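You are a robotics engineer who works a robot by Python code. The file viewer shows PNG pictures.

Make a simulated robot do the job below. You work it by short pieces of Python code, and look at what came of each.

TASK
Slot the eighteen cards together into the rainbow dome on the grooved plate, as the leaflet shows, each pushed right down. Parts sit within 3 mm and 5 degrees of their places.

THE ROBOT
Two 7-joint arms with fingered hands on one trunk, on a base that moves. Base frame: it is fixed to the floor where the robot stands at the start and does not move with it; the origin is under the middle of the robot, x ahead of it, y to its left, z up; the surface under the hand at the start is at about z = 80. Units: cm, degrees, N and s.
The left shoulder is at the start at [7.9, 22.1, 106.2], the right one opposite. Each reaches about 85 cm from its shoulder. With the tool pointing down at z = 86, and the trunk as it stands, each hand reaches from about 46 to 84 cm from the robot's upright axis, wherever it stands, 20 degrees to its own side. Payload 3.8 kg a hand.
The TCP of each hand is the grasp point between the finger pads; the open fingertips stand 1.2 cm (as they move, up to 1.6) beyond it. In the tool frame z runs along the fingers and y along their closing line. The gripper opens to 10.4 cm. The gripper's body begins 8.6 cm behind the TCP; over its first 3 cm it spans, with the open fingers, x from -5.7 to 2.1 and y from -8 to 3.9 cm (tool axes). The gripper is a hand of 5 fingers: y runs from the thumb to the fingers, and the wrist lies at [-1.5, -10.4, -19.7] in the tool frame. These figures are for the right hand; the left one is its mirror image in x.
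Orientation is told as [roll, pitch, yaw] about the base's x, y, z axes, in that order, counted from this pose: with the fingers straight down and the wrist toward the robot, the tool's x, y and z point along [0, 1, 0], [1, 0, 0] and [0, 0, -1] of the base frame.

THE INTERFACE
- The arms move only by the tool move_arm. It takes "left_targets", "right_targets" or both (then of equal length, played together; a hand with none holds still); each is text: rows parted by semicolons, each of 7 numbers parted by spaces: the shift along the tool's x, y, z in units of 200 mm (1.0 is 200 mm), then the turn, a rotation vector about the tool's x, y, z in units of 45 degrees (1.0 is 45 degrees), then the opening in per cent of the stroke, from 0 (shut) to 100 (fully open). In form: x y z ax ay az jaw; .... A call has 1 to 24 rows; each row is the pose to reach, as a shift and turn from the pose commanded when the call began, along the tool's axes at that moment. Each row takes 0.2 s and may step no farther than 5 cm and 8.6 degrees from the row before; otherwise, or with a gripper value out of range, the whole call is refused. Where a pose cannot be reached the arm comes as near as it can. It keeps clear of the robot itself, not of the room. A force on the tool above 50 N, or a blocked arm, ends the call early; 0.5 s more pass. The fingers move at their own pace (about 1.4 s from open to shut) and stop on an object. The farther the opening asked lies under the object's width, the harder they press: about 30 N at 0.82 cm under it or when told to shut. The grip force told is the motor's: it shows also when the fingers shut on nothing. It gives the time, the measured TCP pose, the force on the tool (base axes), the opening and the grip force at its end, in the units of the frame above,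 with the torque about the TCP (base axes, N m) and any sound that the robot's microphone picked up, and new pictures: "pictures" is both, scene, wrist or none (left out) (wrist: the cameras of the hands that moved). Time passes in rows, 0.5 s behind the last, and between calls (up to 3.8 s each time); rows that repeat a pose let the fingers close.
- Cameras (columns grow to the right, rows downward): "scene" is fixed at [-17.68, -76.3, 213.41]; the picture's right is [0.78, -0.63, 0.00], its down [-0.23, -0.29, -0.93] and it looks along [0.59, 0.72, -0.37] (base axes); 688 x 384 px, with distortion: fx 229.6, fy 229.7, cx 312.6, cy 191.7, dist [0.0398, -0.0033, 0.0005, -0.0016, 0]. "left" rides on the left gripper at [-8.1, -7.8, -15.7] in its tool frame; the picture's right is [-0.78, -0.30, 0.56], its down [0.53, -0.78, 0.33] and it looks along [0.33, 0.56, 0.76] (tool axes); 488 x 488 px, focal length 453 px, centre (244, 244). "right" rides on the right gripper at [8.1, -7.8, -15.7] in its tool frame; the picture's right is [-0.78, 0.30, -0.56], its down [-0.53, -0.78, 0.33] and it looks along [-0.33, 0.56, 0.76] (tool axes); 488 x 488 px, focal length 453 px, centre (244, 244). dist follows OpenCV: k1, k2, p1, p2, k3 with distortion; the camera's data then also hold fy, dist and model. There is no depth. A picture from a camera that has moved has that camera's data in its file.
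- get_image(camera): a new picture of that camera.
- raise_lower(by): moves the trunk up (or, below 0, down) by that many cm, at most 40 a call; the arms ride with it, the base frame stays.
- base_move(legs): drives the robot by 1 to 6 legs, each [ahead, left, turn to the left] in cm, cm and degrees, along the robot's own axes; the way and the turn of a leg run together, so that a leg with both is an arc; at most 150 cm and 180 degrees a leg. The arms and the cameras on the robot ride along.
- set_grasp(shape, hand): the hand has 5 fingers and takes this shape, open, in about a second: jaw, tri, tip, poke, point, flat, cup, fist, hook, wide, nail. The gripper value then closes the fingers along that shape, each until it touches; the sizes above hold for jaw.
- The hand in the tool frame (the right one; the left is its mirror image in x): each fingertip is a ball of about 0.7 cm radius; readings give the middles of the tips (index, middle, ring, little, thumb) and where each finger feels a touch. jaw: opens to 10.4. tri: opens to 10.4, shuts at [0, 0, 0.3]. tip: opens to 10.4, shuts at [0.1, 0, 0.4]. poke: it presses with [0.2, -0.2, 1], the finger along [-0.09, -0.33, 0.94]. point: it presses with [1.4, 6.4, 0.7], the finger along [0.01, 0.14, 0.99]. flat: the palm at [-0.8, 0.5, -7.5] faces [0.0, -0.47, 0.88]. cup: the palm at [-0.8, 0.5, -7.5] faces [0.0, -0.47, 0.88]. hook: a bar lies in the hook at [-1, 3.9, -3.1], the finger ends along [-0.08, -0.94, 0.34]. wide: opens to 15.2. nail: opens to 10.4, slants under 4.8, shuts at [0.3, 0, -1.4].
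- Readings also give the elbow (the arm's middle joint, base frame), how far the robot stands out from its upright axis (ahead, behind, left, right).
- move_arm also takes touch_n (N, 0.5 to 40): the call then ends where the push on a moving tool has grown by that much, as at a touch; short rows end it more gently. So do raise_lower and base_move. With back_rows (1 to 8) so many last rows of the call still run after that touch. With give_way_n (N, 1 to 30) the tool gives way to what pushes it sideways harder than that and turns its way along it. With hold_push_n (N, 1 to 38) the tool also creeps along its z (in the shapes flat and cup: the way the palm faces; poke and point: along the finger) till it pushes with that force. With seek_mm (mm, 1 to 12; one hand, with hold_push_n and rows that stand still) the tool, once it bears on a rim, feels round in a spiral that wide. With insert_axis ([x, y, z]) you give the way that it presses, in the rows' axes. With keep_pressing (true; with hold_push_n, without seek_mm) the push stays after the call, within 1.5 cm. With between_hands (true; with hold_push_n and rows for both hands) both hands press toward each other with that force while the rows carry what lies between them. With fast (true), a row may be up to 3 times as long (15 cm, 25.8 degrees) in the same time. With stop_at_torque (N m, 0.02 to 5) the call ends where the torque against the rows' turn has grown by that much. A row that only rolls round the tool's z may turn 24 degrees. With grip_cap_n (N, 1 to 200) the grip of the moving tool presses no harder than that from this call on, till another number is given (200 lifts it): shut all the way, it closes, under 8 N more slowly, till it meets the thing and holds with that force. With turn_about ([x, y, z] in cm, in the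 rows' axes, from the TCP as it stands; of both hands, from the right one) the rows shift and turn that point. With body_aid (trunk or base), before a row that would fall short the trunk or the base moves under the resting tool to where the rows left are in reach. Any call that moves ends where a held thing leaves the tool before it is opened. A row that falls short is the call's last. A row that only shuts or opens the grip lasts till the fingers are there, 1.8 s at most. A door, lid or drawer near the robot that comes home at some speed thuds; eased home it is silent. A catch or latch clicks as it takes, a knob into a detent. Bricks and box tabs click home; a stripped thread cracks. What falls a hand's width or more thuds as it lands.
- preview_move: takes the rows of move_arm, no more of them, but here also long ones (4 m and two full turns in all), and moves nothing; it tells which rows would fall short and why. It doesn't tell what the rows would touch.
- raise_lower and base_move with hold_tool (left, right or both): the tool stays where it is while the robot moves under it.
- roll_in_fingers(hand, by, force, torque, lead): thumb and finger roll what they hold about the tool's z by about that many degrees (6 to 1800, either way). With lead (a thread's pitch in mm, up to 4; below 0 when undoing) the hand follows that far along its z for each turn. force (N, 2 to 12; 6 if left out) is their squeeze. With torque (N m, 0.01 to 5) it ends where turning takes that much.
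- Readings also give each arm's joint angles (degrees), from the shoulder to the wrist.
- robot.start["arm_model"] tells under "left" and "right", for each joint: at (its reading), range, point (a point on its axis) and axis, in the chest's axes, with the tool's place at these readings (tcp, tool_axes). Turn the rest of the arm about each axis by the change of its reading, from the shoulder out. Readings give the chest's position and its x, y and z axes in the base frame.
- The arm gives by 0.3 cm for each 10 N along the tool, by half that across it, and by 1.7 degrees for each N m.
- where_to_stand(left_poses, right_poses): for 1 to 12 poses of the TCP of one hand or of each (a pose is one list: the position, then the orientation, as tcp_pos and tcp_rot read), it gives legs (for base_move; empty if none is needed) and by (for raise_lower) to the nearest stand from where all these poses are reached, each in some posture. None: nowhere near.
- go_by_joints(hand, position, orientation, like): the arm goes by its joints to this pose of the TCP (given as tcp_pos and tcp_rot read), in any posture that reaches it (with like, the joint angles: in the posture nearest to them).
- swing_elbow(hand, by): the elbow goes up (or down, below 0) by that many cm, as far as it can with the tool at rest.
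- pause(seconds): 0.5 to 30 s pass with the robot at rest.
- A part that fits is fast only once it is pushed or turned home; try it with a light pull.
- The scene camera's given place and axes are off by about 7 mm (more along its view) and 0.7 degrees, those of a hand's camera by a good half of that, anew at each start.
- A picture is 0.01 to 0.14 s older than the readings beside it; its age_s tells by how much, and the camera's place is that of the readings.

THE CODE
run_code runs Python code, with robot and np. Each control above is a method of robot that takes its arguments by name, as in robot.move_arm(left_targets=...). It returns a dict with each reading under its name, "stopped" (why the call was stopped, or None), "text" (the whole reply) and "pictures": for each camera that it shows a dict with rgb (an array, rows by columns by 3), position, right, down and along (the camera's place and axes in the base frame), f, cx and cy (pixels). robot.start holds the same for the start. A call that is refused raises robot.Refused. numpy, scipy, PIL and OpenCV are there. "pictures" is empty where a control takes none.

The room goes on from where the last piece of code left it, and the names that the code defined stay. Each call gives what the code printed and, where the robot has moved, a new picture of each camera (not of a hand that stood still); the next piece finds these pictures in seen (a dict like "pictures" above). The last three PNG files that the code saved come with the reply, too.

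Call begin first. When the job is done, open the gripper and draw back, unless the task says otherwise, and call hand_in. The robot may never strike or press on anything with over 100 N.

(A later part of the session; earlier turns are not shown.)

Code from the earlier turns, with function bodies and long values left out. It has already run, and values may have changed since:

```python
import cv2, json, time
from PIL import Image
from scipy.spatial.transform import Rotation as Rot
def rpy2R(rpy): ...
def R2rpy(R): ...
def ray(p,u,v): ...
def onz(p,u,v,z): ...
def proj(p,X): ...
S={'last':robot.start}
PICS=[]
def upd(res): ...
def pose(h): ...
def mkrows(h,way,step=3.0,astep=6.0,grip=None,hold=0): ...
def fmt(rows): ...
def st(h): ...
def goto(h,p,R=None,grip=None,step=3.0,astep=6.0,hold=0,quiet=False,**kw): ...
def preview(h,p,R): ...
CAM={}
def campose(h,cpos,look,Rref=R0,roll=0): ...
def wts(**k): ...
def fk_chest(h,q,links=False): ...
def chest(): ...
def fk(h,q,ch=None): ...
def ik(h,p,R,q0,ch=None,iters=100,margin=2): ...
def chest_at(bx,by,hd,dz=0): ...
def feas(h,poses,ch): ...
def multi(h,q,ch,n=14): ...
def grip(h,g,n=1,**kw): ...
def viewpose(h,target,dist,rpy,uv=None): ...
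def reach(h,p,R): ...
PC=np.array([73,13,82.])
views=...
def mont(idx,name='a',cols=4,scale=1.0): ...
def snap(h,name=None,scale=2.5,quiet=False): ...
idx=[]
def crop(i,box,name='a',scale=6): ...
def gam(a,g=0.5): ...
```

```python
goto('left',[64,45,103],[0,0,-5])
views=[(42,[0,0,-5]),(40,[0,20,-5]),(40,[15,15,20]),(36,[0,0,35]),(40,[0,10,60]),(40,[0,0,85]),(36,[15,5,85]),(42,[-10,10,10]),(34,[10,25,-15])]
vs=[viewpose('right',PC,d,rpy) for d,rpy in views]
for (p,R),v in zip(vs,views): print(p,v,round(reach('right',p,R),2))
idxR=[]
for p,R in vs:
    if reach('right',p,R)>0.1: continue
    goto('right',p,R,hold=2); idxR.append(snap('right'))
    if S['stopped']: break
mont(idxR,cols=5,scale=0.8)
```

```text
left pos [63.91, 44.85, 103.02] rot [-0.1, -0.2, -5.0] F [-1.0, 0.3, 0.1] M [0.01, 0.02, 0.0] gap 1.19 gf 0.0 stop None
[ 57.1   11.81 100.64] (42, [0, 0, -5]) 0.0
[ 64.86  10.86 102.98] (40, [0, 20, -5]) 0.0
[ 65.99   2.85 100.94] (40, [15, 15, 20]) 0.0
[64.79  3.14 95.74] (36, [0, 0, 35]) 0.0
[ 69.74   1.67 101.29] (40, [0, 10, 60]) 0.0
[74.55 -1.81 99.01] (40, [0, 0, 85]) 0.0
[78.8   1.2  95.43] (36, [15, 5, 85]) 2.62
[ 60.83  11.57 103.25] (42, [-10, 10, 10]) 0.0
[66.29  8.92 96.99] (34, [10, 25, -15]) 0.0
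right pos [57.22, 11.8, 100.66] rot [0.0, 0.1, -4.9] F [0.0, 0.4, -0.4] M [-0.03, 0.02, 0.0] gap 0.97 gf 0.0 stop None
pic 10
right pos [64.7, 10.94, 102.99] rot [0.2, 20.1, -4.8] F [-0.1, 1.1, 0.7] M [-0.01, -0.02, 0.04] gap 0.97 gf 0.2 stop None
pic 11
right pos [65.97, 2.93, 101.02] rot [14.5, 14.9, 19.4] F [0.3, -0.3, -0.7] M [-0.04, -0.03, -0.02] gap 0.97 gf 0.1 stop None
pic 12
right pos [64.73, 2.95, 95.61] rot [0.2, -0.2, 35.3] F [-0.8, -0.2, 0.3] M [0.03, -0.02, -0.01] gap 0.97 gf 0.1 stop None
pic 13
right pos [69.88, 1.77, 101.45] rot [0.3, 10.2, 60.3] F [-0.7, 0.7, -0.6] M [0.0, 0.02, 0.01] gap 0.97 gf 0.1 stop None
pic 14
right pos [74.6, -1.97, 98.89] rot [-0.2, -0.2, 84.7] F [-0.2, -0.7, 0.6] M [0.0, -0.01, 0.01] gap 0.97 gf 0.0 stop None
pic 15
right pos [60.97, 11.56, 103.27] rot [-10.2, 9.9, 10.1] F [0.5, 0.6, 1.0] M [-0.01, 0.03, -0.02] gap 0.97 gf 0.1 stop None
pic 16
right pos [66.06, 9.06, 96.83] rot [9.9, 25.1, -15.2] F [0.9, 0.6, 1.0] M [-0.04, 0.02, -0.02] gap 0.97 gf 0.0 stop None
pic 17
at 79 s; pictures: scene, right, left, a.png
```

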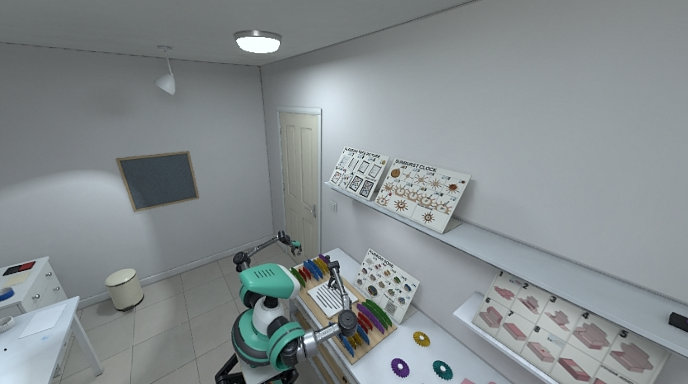

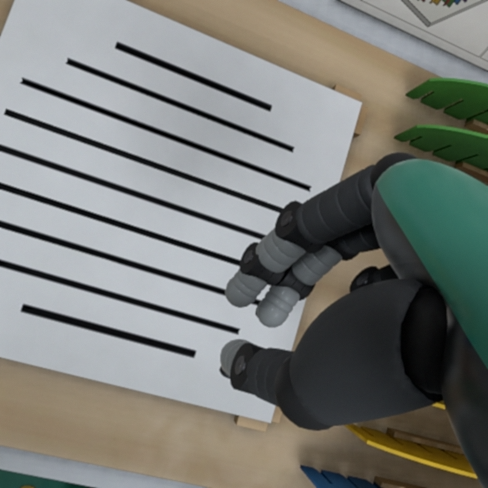

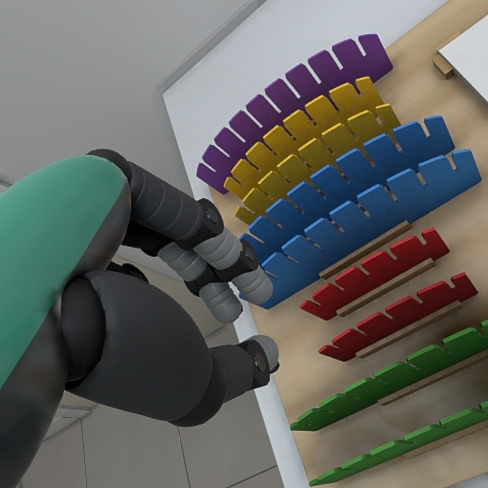

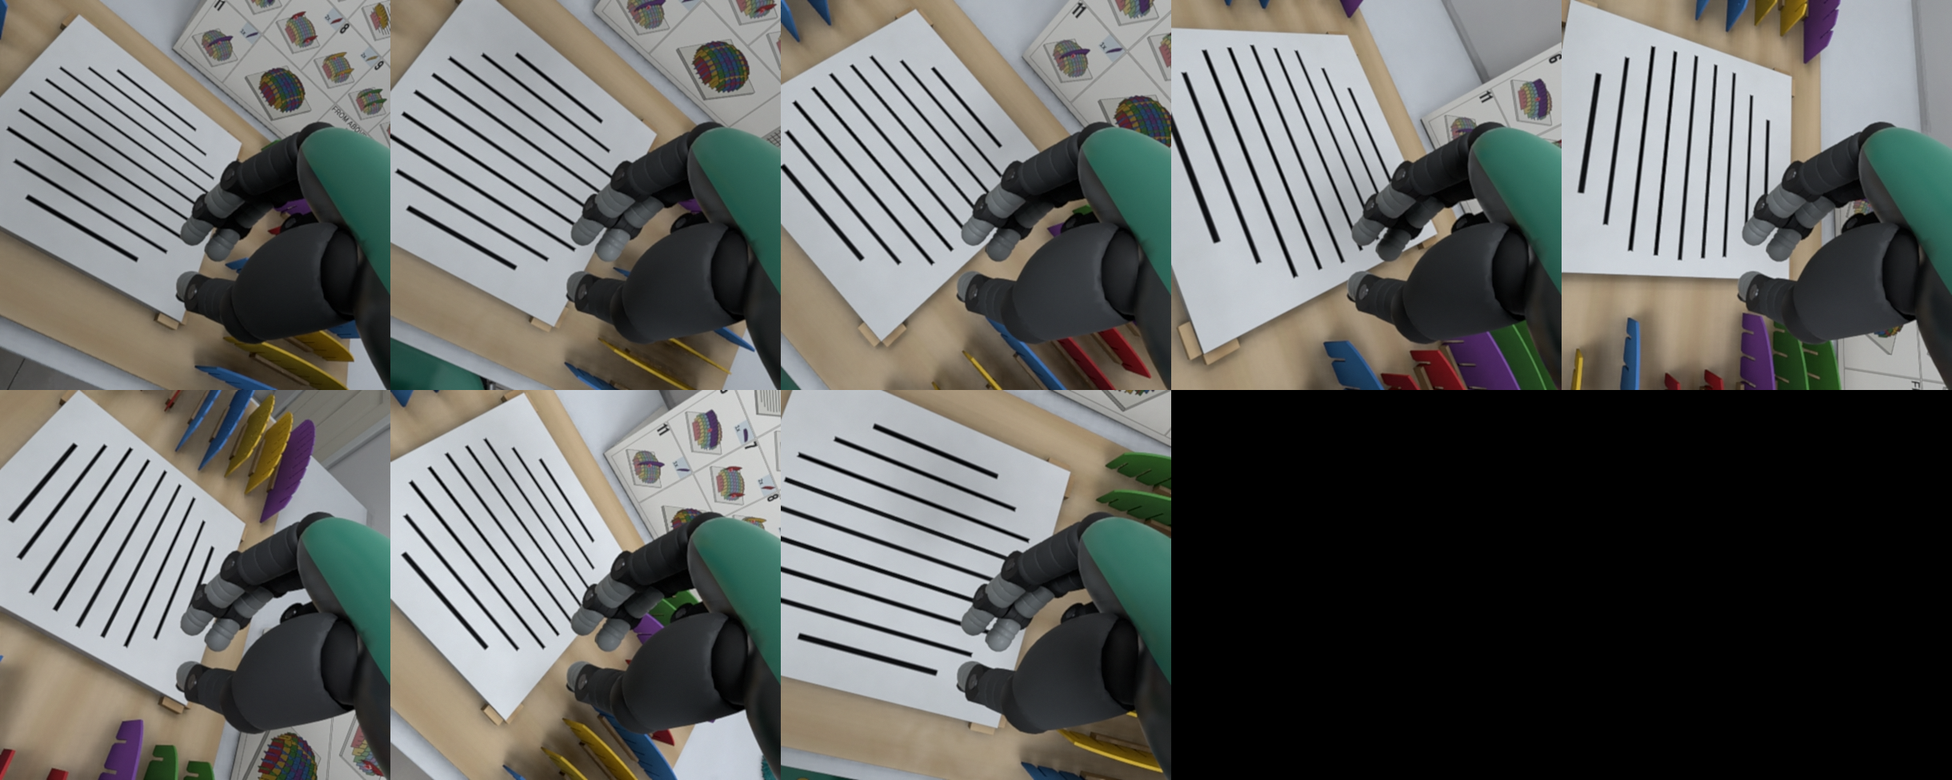

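```python
from scipy.optimize import least_squares
from scipy.ndimage import map_coordinates, gaussian_filter1d
F=452.7; CXY=243.5   # pixel-centre index of the principal point
def T_(R,t):
    M=np.eye(4); M[:3,:3]=R; M[:3,3]=t; return M
def dT(x): return T_(Rot.from_rotvec(np.radians(x[3:6])).as_matrix(),x[:3])
def logT(M): return np.r_[M[:3,3],Rot.from_matrix(M[:3,:3]).as_rotvec(degrees=True)]
inv=np.linalg.inv
def ap(M,X): return np.asarray(X,float)@M[:3,:3].T+M[:3,3]
def camT(p):
    U,_,Vt=np.linalg.svd(np.stack([p['right'],p['down'],p['along']],1)); return T_(U@Vt,p['position'])
def pj(Tcw,X):
    Y=ap(Tcw,X); return CXY+F*Y[...,:2]/Y[...,2:]
hp=np.array([(0,195),(45,168),(88,152),(105,147),(130,158),(165,180),(205,198),(222,212),(228,228),(250,240),(262,262),(274,282),(272,298),(258,306),(244,302),(243,318),(228,326),(250,338),(268,333),(281,348),(280,370),(262,388),(225,403),(215,420),(180,428),(130,412),(70,392),(50,440),(28,488),(0,488)])
m=np.zeros((488,488),np.uint8); cv2.fillPoly(m,[hp.astype(np.int32)],1); m=cv2.dilate(m,np.ones((13,13),np.uint8))
HM={'left':m>0,'right':m[:,::-1]>0}
def inimg(uv,mask=None,b=4):
    ok=(uv>b).all(1)&(uv<487-b).all(1)
    if mask is not None:
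        ij=np.clip(uv.round().astype(int),0,487); ok&=~mask[ij[:,1],ij[:,0]]
    return ok
def edge1d(img,uv,n,r,pol=1,tw=1.0):
    # img 2D float; finds strongest rising (pol=1) edge along n; returns offset, strength
    s=np.arange(-r-2,r+2.01,0.25); t=np.stack([-n[:,1],n[:,0]],1); prof=0
    for k in(-tw,0,tw):
        q=uv[:,None,:]+s[None,:,None]*n[:,None,:]+k*t[:,None,:]
        prof=prof+map_coordinates(img,[q[...,1],q[...,0]],order=1,mode='nearest')/3
    g=gaussian_filter1d(prof,2.0,axis=1,order=1)*4*np.reshape(pol,(-1,1))
    gi=g[:,8:-8]; j=gi.argmax(1)+8; ar=np.arange(len(uv))
    a,b,c=g[ar,j-1],g[ar,j],g[ar,j+1]
    off=s[j]+0.25*np.clip(0.5*(a-c)/np.minimum(a-2*b+c,-1e-9),-1,1)
    b=np.where((j==8)|(j==len(s)-9),0,b)
    return off,b
# plate params: pitch, half widths(5), half lengths(5), half size x,y
PP=np.r_[2.4,[.28,.22,.22,.22,.22],[6.0,8.4,10.8,10.8,10.8],13.3,13.3]
GI=[0,1,2,3,4,3,2,1,0]
def plate_pts(pp,ns=14):
    X=[];N=[];K=[]
    for i in range(9):
        x=(i-4)*pp[0]; w=pp[1+GI[i]]; L=pp[6+GI[i]]
        for sg in(-1,1):
            ys=np.linspace(-1,1,ns)*(L-0.5)
            X.append(np.c_[np.full(ns,x+sg*w),ys,np.zeros(ns)]); N.append(np.tile([sg,0,0],(ns,1))); K+=[0]*ns
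            X.append([[x,sg*L,0]]); N.append([[0,sg,0]]); K+=[1]
    ts=np.linspace(-.96,.96,24)
    for sg in(-1,1):
        X.append(np.c_[np.full(24,sg*pp[11]),ts*pp[12],np.zeros(24)]); N.append(np.tile([-sg,0,0],(24,1))); K+=[2]*24
        X.append(np.c_[ts*pp[11],np.full(24,sg*pp[12]),np.zeros(24)]); N.append(np.tile([0,-sg,0],(24,1))); K+=[2]*24
    return np.vstack(X),np.vstack(N).astype(float),np.array(K)
def imnormal(Tcw,X,N,Tn):
    uv=pj(Tcw,X); t=pj(Tcw,X+0.01*Tn)-uv; t/=np.linalg.norm(t,axis=1,keepdims=True)+1e-12
    n=np.stack([-t[:,1],t[:,0]],1); s=np.sign(((pj(Tcw,X+0.01*N)-uv)*n).sum(1)); return uv,n*s[:,None]
def plate_meas(p,Tcw,pp,r,mask=None):
    X,N,K=plate_pts(pp); uv,n=imnormal(Tcw,X,N,np.cross(N,[0,0,1]))
    img=p['rgb'][...,2].astype(float)
    off,s=edge1d(img,uv,n,r)
    ok=inimg(uv,HM[p['hand']] if mask is None else mask)&(s>np.where(K==2,12,25))
    return ok,uv+off[:,None]*n,n
def fit_plate_cam(p,Twc,pp,rs=(9,6,3,2),prior=(1.0,1.0),mask=None):
    X,N,K=plate_pts(pp); T0=Twc.copy(); x=np.zeros(6)
    for r in rs:
        ok,m,n=plate_meas(p,inv(T0@dT(x)),pp,r,mask)
        f=lambda x:np.r_[((pj(inv(T0@dT(x)),X[ok])-m[ok])*n[ok]).sum(1),x[:3]/prior[0]*.3,x[3:]/prior[1]*.3]
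        s=least_squares(f,x,loss='soft_l1',f_scale=max(.3,r/5)); x=s.x
    return T0@dT(x),np.sqrt(np.mean(s.fun[:-6]**2)),ok.sum()
TW=T_(Rot.from_euler('z',-5.3,degrees=True).as_matrix(),[73.2,13.3,81.8])
cal=idx+idxR; TC={}
for i in cal:
    T0=inv(TW)@camT(PICS[i]); TC[i],rms,n=fit_plate_cam(PICS[i],T0,PP); print(i,round(rms,2),n,logT(inv(T0)@TC[i]))
def overlay(i,sets,scale=2,box=None):
    rgb=PICS[i]['rgb'] if not isinstance(i,np.ndarray) else i
    if box is None: box=(0,0,488,488)
    im=np.array(Image.fromarray(rgb).crop(box).resize((int((box[2]-box[0])*scale),int((box[3]-box[1])*scale)),Image.BICUBIC))
    for uv,col in sets:
        for u,v in uv:
            if np.isfinite(u) and abs(u)<5000 and abs(v)<5000: cv2.circle(im,(int(((u+.5-box[0])*scale-.5)*16),int(((v+.5-box[1])*scale-.5)*16)),16,col,-1,cv2.LINE_AA,4)
    return im
mont([overlay(i,[(pj(inv(TC[i]),plate_pts(PP)[0]),(255,0,0))],1.5) for i in (2,7,11,15)],cols=2)
```

```text
2 0.54 260 [ 1.13 -0.58  0.99 -0.04 -0.63  0.01]
3 0.44 246 [ 0.8  -0.92  0.88 -0.08 -0.62  0.08]
4 0.6 257 [-0.57  0.13  1.36  0.89  0.53 -0.16]
5 0.5 267 [ 2.35 -0.8   0.39 -0.3  -2.16 -0.27]
6 0.5 250 [-0.77  0.76  1.27  0.91  1.14 -0.35]
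7 0.53 273 [-0.87  2.    1.32  2.16  0.48 -0.71]
8 0.69 290 [ 0.68 -1.13  0.41 -0.75 -0.38  0.42]
9 0.55 229 [ 0.55 -0.76  0.98 -0.14 -0.9   0.01]
10 0.79 276 [-0.44 -0.44  1.33 -0.29 -0.4  -0.01]
11 0.74 252 [-0.55 -1.58  0.86 -1.49  0.39 -0.19]
12 0.7 274 [ 1.8   1.13  1.49  1.26 -2.43  0.37]
13 0.63 252 [-0.06  1.    1.46  0.31 -0.26  0.04]
14 0.62 251 [-0.05 -0.02  1.38 -0.75  0.24 -0.09]
15 0.49 252 [ 0.03  0.88  1.21 -0.4  -0.42  0.04]
16 0.68 274 [ 0.82 -1.38  0.8  -1.74 -1.65 -0.56]
17 0.65 230 [-0.48 -0.76  1.06 -0.5   0.47  0.08]
at 79 s; pictures: a.png
```

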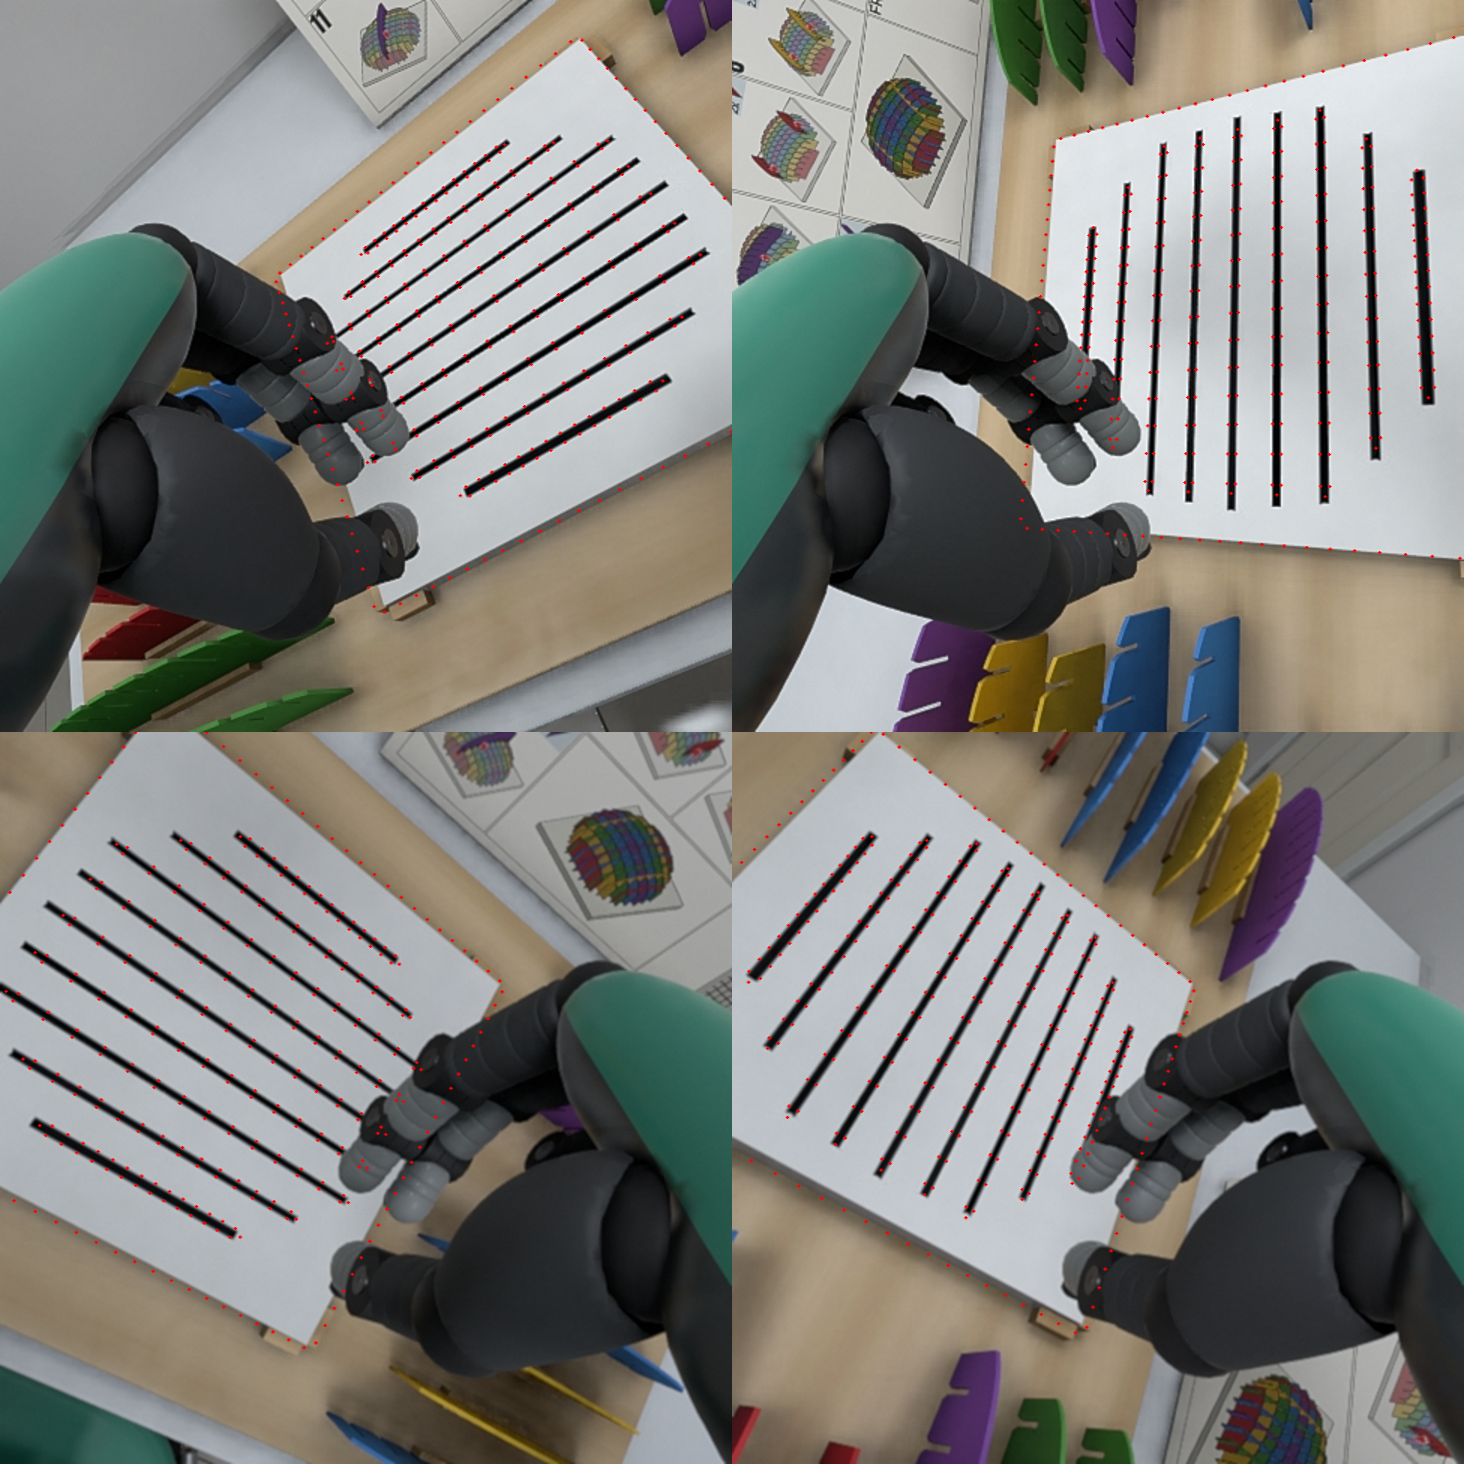

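```python
PP[11]=PP[12]=12.95
HE={'left':np.zeros(6),'right':np.zeros(6)}
def bundle(cal,r,TW,PP,HE,TC,sig=(0.1,0.1)):
    meas={i:plate_meas(PICS[i],inv(TC[i]),PP,r) for i in cal}
    rep={i:camT(PICS[i]) for i in cal}
    def unpack(x):
        tw=T_(Rot.from_euler('xyz',x[3:6],degrees=True).as_matrix(),x[:3])
        return tw,x[6:19],{'left':x[19:25],'right':x[25:31]},x[31:].reshape(-1,6)
    def f(x):
        tw,pp,he,e=unpack(x); X=plate_pts(pp)[0]; out=[]
        for k,i in enumerate(cal):
            ok,m,n=meas[i]; Twc=inv(tw)@rep[i]@dT(he[PICS[i]['hand']])@dT(e[k])
            out.append(((pj(inv(Twc),X[ok])-m[ok])*n[ok]).sum(1)/0.25)
        out.append((e/np.repeat(sig,3)).ravel()); out.append(x[19:31]/0.5)
        return np.concatenate(out)
    x0=np.r_[TW[:3,3],Rot.from_matrix(TW[:3,:3]).as_euler('xyz',degrees=True),PP,HE['left'],HE['right'],np.concatenate([logT(inv(rep[i]@dT(HE[PICS[i]['hand']]))@TW@TC[i]) for i in cal])]
    s=least_squares(f,x0,loss='soft_l1',f_scale=1.5,max_nfev=15)
    tw,pp,he,e=unpack(s.x)
    TC={i:inv(tw)@rep[i]@dT(he[PICS[i]['hand']])@dT(e[k]) for k,i in enumerate(cal)}
    n=len(s.fun)-len(cal)*6-12
    print('rms',np.sqrt(np.mean(s.fun[:n]**2))*.25,n,'TW',s.x[:6])
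    return tw,pp.copy(),he,TC,e
t0=time.time()
for r in(6,5,3,2):
    TW,PP,HE,TC,E=bundle(cal,r,TW,PP,HE,TC)
np.set_printoptions(precision=3)
print(PP,HE); print(E); print(time.time()-t0)
mont([overlay(i,[(pj(inv(TC[i]),plate_pts(PP)[0]),(255,0,0))],1.5) for i in (2,7,11,15)],cols=2)
```

```text
rms 0.321222555359037 4622 TW [73.19 13.41 81.71  0.03  0.27 -5.46]
rms 0.2189747552232571 4658 TW [73.22 13.42 81.51  0.14  0.46 -5.48]
rms 0.20351748140370682 4660 TW [72.24 13.6  82.75  0.02  0.05 -5.29]
rms 0.20362898220542072 4665 TW [72.24 13.6  82.75  0.02  0.05 -5.29]
[ 2.4    0.247  0.195  0.193  0.193  0.193  5.998  8.606 10.805 11.096 11.399 12.994 12.993] {'left': array([ 0.188,  0.141, -0.035, -0.152, -0.352,  0.053]), 'right': array([-0.149, -0.086,  0.075, -0.579, -0.491, -0.018])}
[[ 0.096  0.01  -0.007  0.101  0.016 -0.042]
 [ 0.069  0.011  0.01   0.047  0.02   0.036]
 [-0.032 -0.078 -0.015  0.015  0.025 -0.015]
 [-0.036  0.062  0.005 -0.042 -0.005 -0.026]
 [ 0.041  0.025  0.002 -0.029  0.035 -0.031]
 [-0.08  -0.044 -0.029 -0.045 -0.056  0.039]
 [-0.016  0.028 -0.017 -0.011 -0.056  0.008]
 [-0.023 -0.013  0.053 -0.027  0.002  0.032]
 [-0.009 -0.052  0.098  0.066  0.025 -0.07 ]
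 [ 0.136 -0.002  0.004  0.031  0.039  0.02 ]
 [-0.037 -0.049 -0.137 -0.071 -0.037 -0.003]
 [-0.103  0.013 -0.054  0.033 -0.064 -0.047]
 [ 0.162 -0.022  0.031 -0.08   0.045  0.066]
 [-0.015  0.052  0.073  0.052  0.01  -0.005]
 [-0.037  0.012 -0.022 -0.006 -0.046  0.09 ]
 [-0.037  0.045 -0.006 -0.053  0.008 -0.044]]
10.266418218612671
at 79 s; pictures: a.png
```

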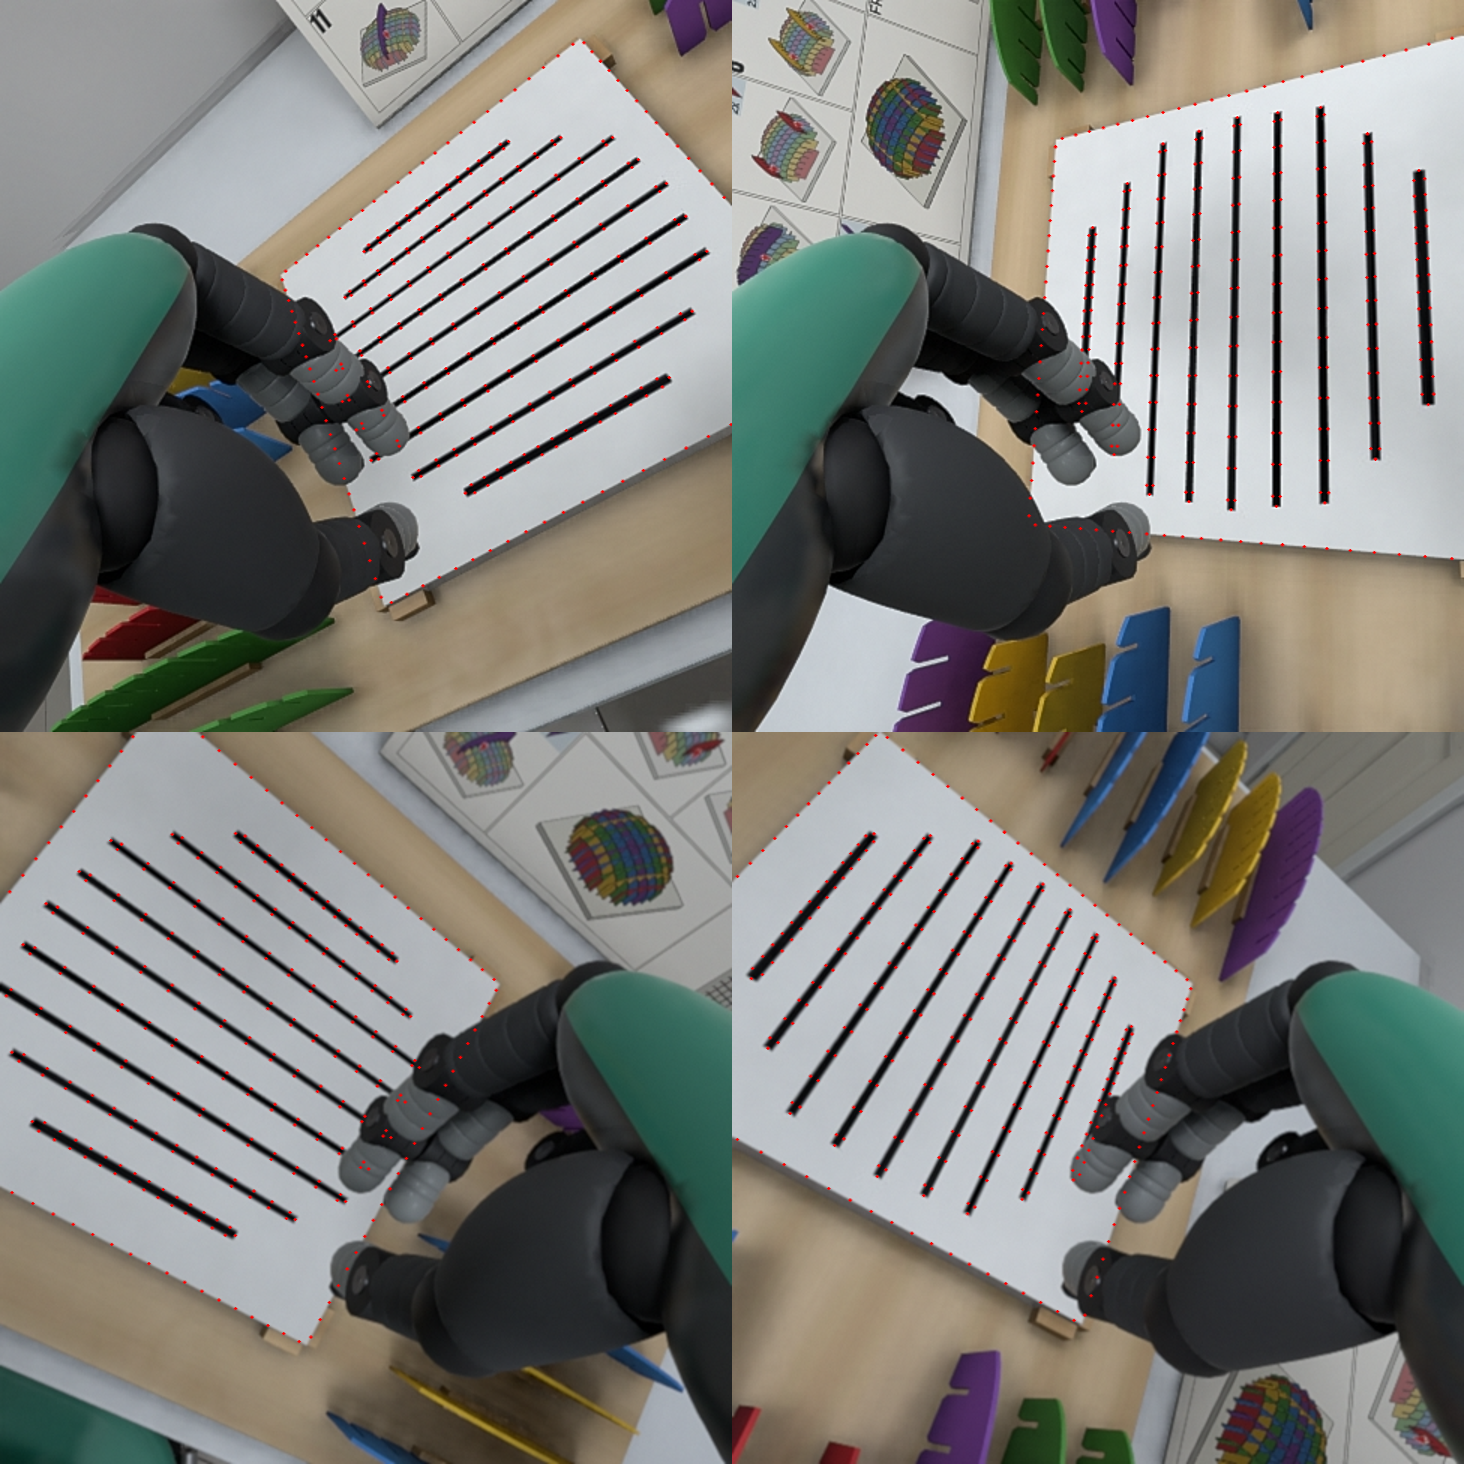

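```python
TW=T_(Rot.from_euler('z',-5.29,degrees=True).as_matrix(),TW[:3,3])
PP[0]=2.4; PP[6:11]=[6.0,8.6,10.8,11.1,11.4]; PP[11:]=12.995
def W2B(X): return ap(TW,X)
def B2W(X): return ap(inv(TW),X)
def camW(i):
    p=PICS[i]; return inv(TW)@camT(p)@dT(HE[p['hand']])
goto('right',[62,-15,105],[0,0,-5])
views=[([60,42,84],36,[0,0,-5]),([66,42,84],36,[0,-20,-5]),([72,41,84],36,[0,10,-5]),([82,40,84],36,[0,0,-5]),([88,40,84],36,[0,15,-5]),([80,40,84],38,[15,10,25]),([66,41,84],38,[15,10,25]),([72,41,84],38,[0,10,-50]),([86,40,84],38,[0,10,-50])]
vs=[viewpose('left',t,d,rpy,(330,230)) for t,d,rpy in views]
for (p,R),v in zip(vs,views): print(p,v,round(reach('left',p,R),2))
```

```text
right pos [62.28, -14.95, 105.06] rot [0.0, 0.0, -5.2] F [-0.5, 0.3, 0.0] M [0.01, 0.02, -0.04] gap 0.97 gf 0.1 stop None
[49.476 45.017 98.564] ([60, 42, 84], 36, [0, 0, -5]) 0.27
[51.16  45.395 94.01 ] ([66, 42, 84], 36, [0, -20, -5]) 3.57
[ 64.158  43.783 100.209] ([72, 41, 84], 36, [0, 10, -5]) 0.0
[71.476 43.017 98.564] ([82, 40, 84], 36, [0, 0, -5]) 0.0
[ 81.596  42.657 100.849] ([88, 40, 84], 36, [0, 15, -5]) 0.0
[ 73.09   34.009 101.945] ([80, 40, 84], 38, [15, 10, 25]) 0.0
[ 59.09   35.009 101.945] ([66, 41, 84], 38, [15, 10, 25]) 0.0
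[ 67.702  48.851 102.043] ([72, 41, 84], 38, [0, 10, -50]) 0.0
[ 81.702  47.851 102.043] ([86, 40, 84], 38, [0, 10, -50]) 0.0
at 82 s; pictures: scene, right
```

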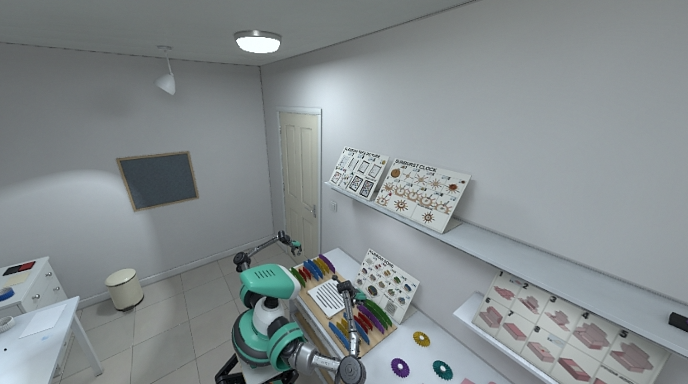

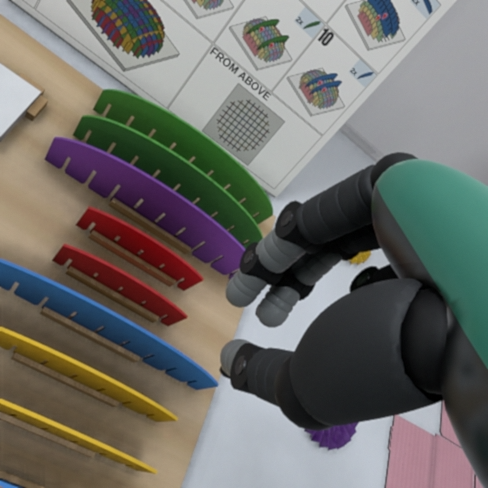

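```python
views=[([63,43,84],37,[0,0,-5]),([72,43,84],36,[0,-12,-5]),([72,43,84],36,[0,10,-5]),([82,42,84],36,[0,0,-5]),([88,42,84],35,[0,15,-5]),([80,42,84],38,[15,10,25]),([66,43,84],38,[15,10,25]),([68,43,84],38,[0,10,-50]),([86,42,84],38,[0,10,-50]),([80,42,84],36,[-15,0,-25])]
vs=[viewpose('left',t,d,rpy,(330,230)) for t,d,rpy in views]
idxLR=[]
for p,R in vs:
    if reach('left',p,R)>0.1: print('skip',p); continue
    goto('left',p,R,hold=2); idxLR.append(snap('left'))
    if S['stopped']: break
mont(idxLR,cols=4,scale=1)
```

```text
left pos [52.06, 46.03, 99.46] rot [0.0, -0.1, -4.9] F [0.0, -0.3, 0.3] M [-0.02, 0.02, -0.01] gap 1.19 gf 0.0 stop None
pic 18
left pos [58.5, 46.18, 95.98] rot [0.0, -11.7, -5.3] F [0.2, 0.7, 1.0] M [0.02, 0.02, 0.04] gap 1.19 gf 0.1 stop None
pic 19
left pos [64.32, 45.88, 100.14] rot [0.1, 9.7, -5.0] F [-0.5, 0.2, 0.3] M [-0.01, 0.03, 0.04] gap 1.19 gf 0.1 stop None
pic 20
left pos [71.47, 45.02, 98.38] rot [0.0, 0.4, -5.1] F [-0.2, 0.4, 0.4] M [0.05, -0.01, 0.02] gap 1.19 gf 0.0 stop None
pic 21
left pos [81.8, 45.09, 99.99] rot [-0.1, 14.7, -4.6] F [-0.5, -0.1, -0.1] M [0.02, -0.01, 0.0] gap 1.19 gf 0.1 stop None
pic 22
left pos [73.24, 35.95, 102.09] rot [15.0, 9.7, 25.0] F [-0.3, 0.6, 0.7] M [0.05, 0.02, 0.0] gap 1.19 gf 0.0 stop None
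pic 23
left pos [59.02, 36.7, 101.95] rot [15.1, 10.3, 24.9] F [-1.0, 0.0, 0.4] M [-0.02, 0.0, 0.03] gap 1.19 gf 0.1 stop None
pic 24
left pos [63.82, 50.96, 101.92] rot [0.2, 9.6, -50.1] F [-0.7, -0.2, -0.9] M [0.0, -0.02, 0.01] gap 1.19 gf 0.1 stop None
pic 25
skip [ 81.702  49.851 102.043]
left pos [72.63, 51.98, 97.46] rot [-15.2, 0.2, -25.2] F [-0.6, 0.1, -0.5] M [0.01, -0.01, -0.02] gap 1.19 gf 0.0 stop None
pic 26
at 98 s; pictures: scene, left, a.png
```

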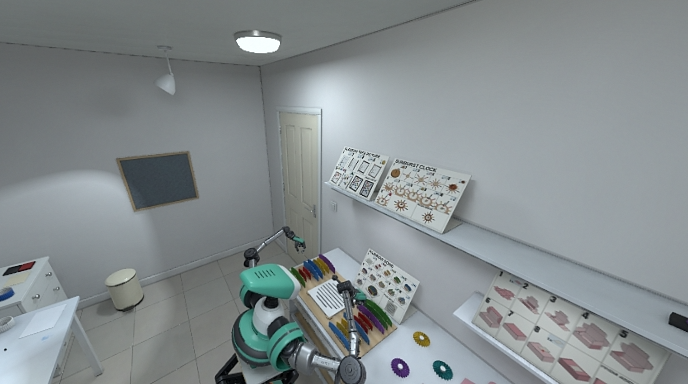

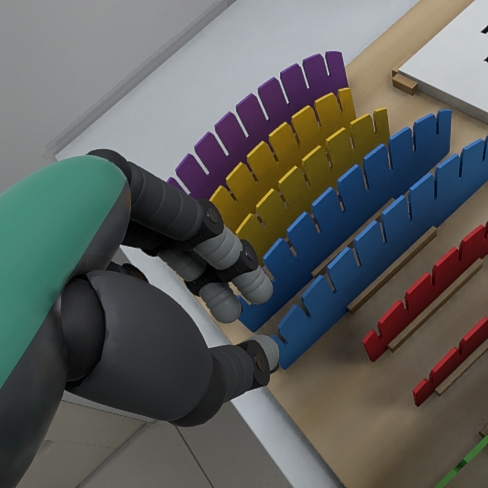

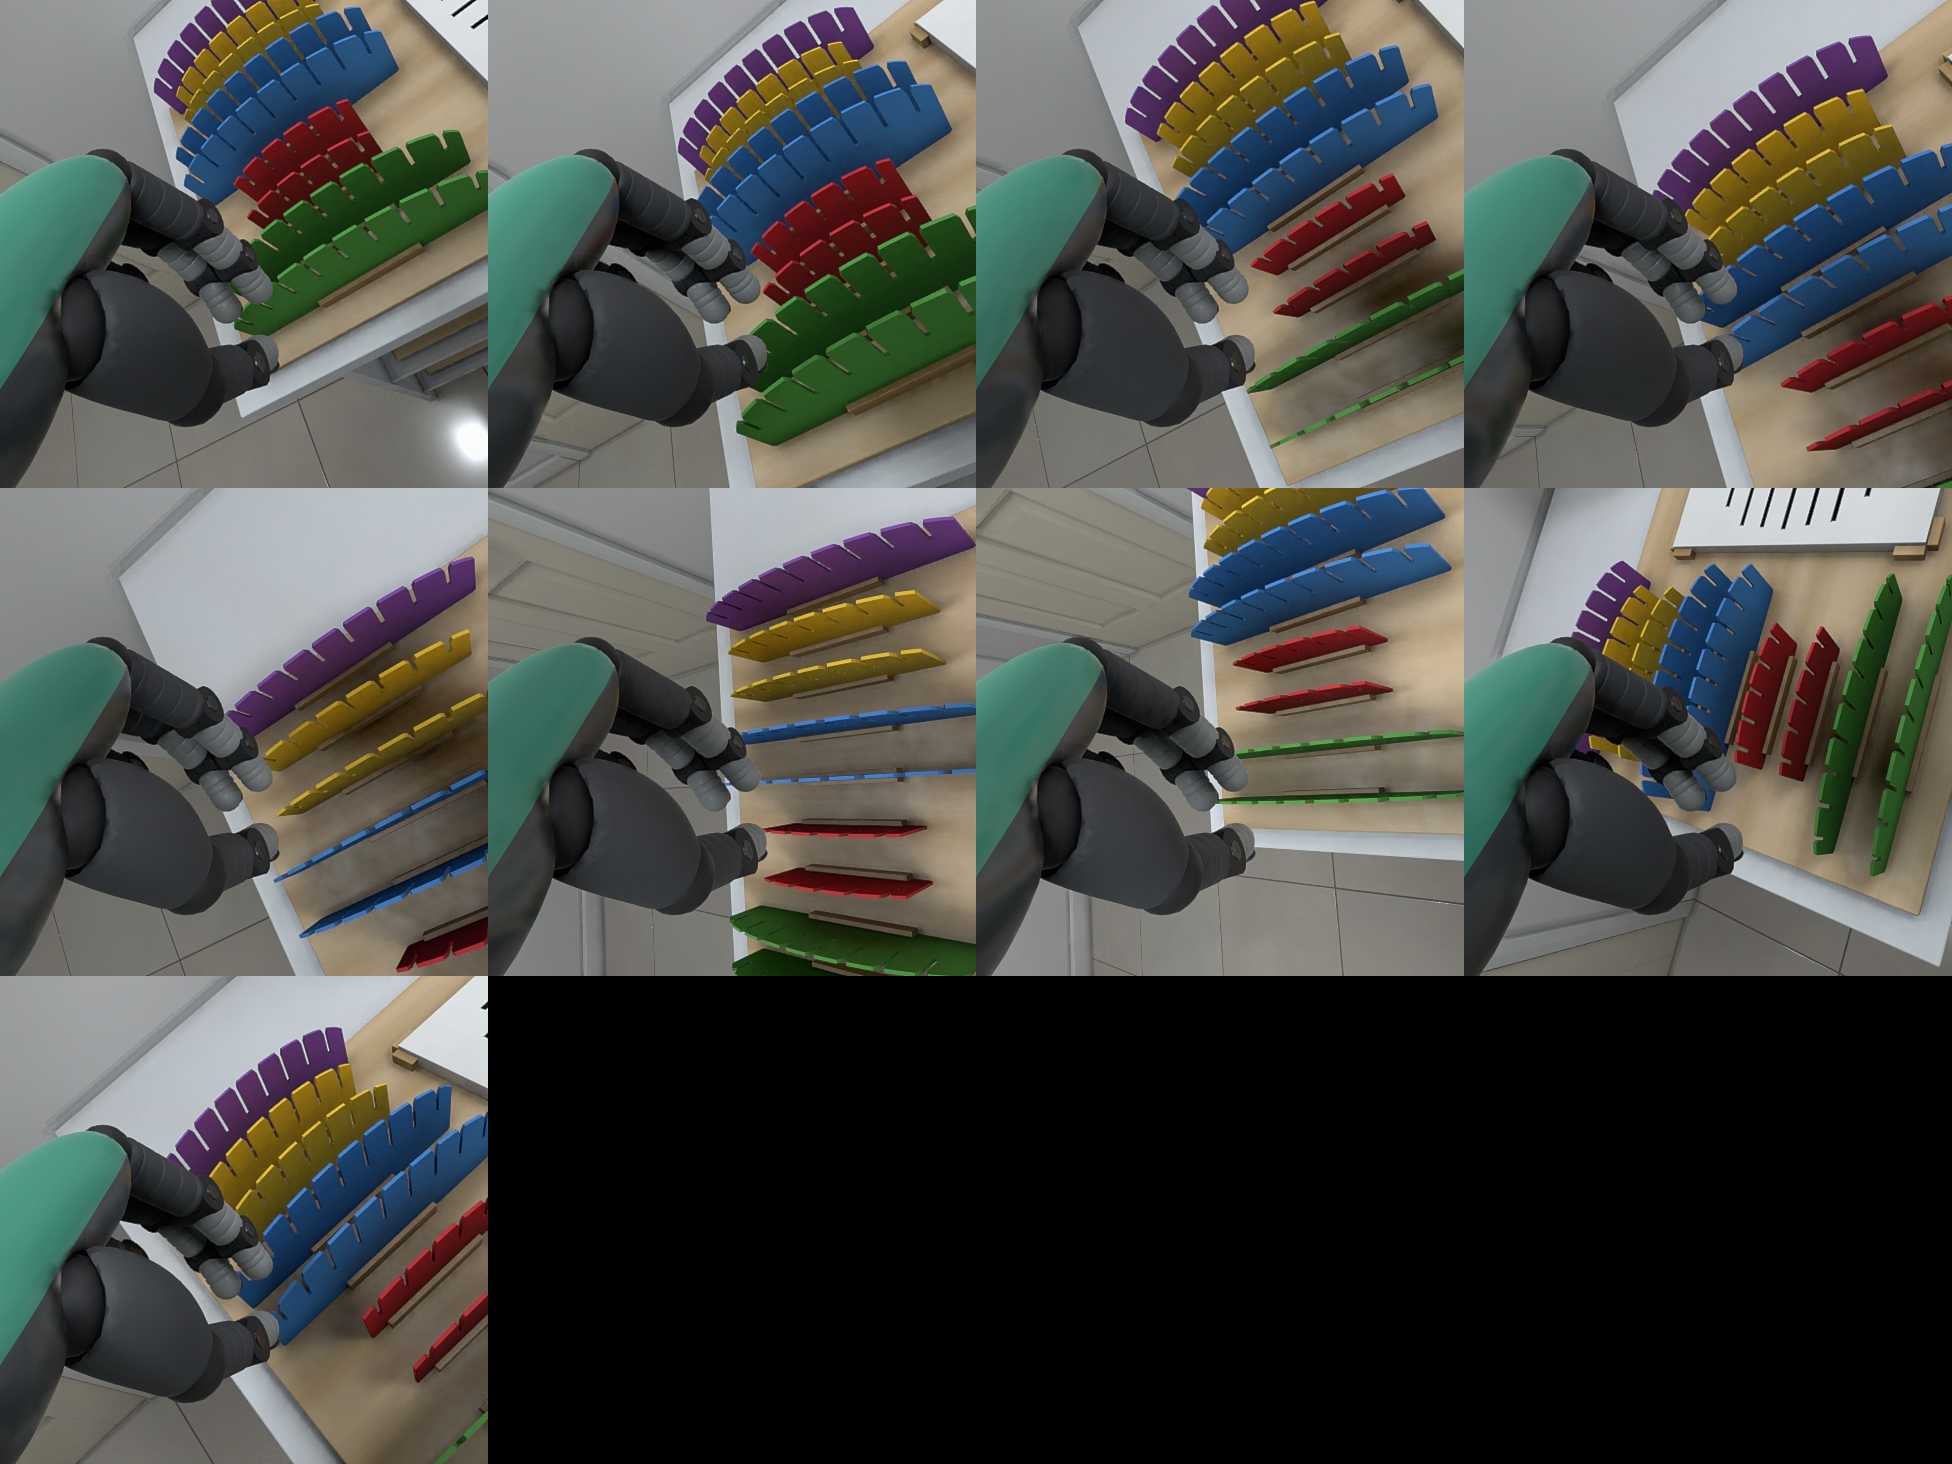

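```python
def rayW(i,u,v,T=None):
    T=camW(i) if T is None else T; d=T[:3,:3]@np.array([(u-CXY)/F,(v-CXY)/F,1]); return T[:3,3],d/np.linalg.norm(d)
def tri(obs):
    A=np.zeros((3,3)); b=np.zeros(3); rs=[rayW(*o) for o in obs]
    for c,d in rs: M=np.eye(3)-np.outer(d,d); A+=M; b+=M@c
    X=np.linalg.solve(A,b); return X,[round(float(np.linalg.norm(np.cross(X-c,d))),2) for c,d in rs]
def onzW(i,u,v,z):
    c,d=rayW(i,u,v); return c+d*(z-c[2])/d[2]
print('purple br',tri([(21,423,75),(23,487,57),(19,386,47),(22,474,98)]))
print('purple tr',tri([(21,407,37),(23,470,30),(19,366,8),(22,473,70),(26,341,52)]))
print('blue1 br',tri([(18,399,68),(19,463,129),(20,462,117),(24,476,79),(25,309,101)]))
print('red1 br',tri([(23,445,395),(24,417,201),(25,376,160),(18,382,150)]))
def rect(i,org,ax,ay,w,h,res=40,T=None):
    # picture of the plane org + a*ax + b*ay, a in w, b in h (b up)
    a=np.arange(w[0],w[1],1/res); b=np.arange(h[1],h[0],-1/res); A,B=np.meshgrid(a,b)
    X=np.array(org)+A[...,None]*np.array(ax)+B[...,None]*np.array(ay)
    uv=pj(inv(camW(i) if T is None else T),X).astype(np.float32)
    return cv2.remap(PICS[i]['rgb'],uv[...,0],uv[...,1],cv2.INTER_CUBIC)
def ticks(im,w,h,res,col=(255,255,255),st=1):
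    im=im.copy()
    for a in np.arange(np.ceil(w[0]),w[1],st):
        x=int(round((a-w[0])*res)); cv2.line(im,(x,0),(x,8),col,1); cv2.putText(im,'%g'%a,(x-6,20),0,0.35,col,1)
    for b in np.arange(np.ceil(h[0]),h[1],st):
        y=int(round((h[1]-b)*res)); cv2.line(im,(0,y),(8,y),col,1); cv2.putText(im,'%g'%b,(10,y+4),0,0.35,col,1)
    return im
w=(-46,-12);h=(-22,22)
mont([ticks(rect(i,[0,0,-1.5],[0,-1,0],[1,0,0],w,h,18),w,h,18,st=2) for i in(20,23,24)],cols=3)
```

```text
purple br (array([16.248, 16.548, -1.59 ]), [0.07, 0.07, 0.05, 0.08])
purple tr (array([16.252, 16.471,  3.217]), [0.14, 0.18, 0.05, 0.1, 0.16])
blue1 br (array([ 0.115, 16.839, -1.481]), [0.11, 0.01, 0.06, 0.09, 0.07])
red1 br (array([-7.822, 21.894, -0.673]), [0.23, 0.3, 0.55, 0.75])
at 98 s; pictures: a.png
```

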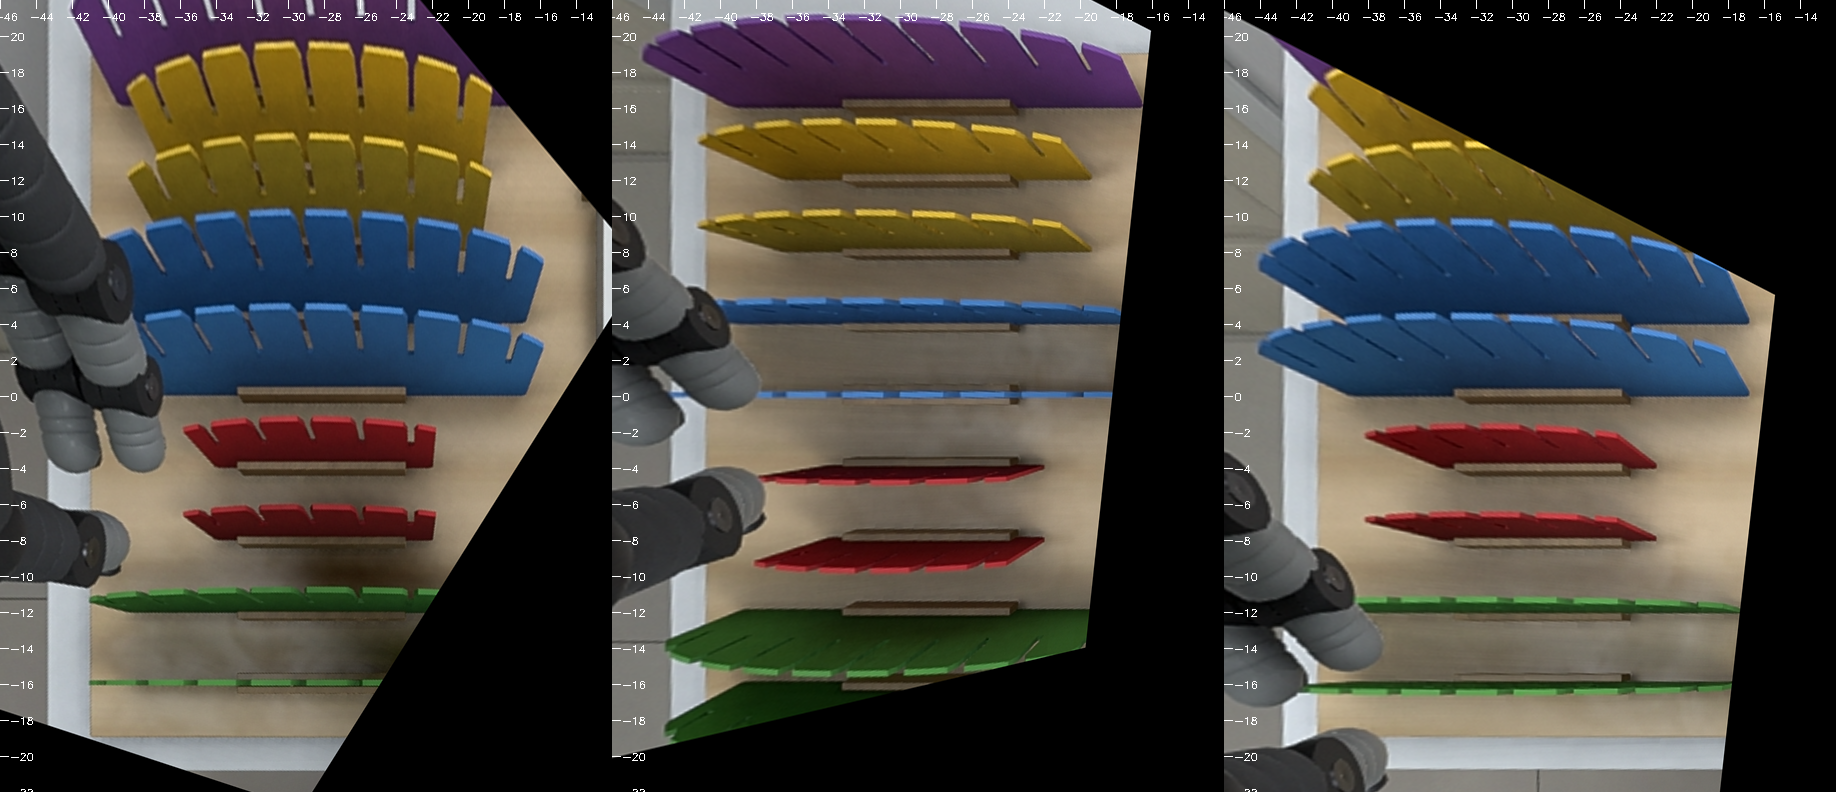

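```python
w=(-12.5,12.5);h=(-2.5,6.5); res=38
items=[(21,16.1),(19,16.1),(21,12.1),(19,0.1),(18,-15.9),(19,-15.9),(18,-3.9),(26,-3.9)]
mont([ticks(rect(i,[x-0.13,27.9,0],[0,-1,0],[0,0,1],w,h,res),w,h,res) for i,x in items],cols=2)
```

```text
at 98 s; pictures: a.png
```

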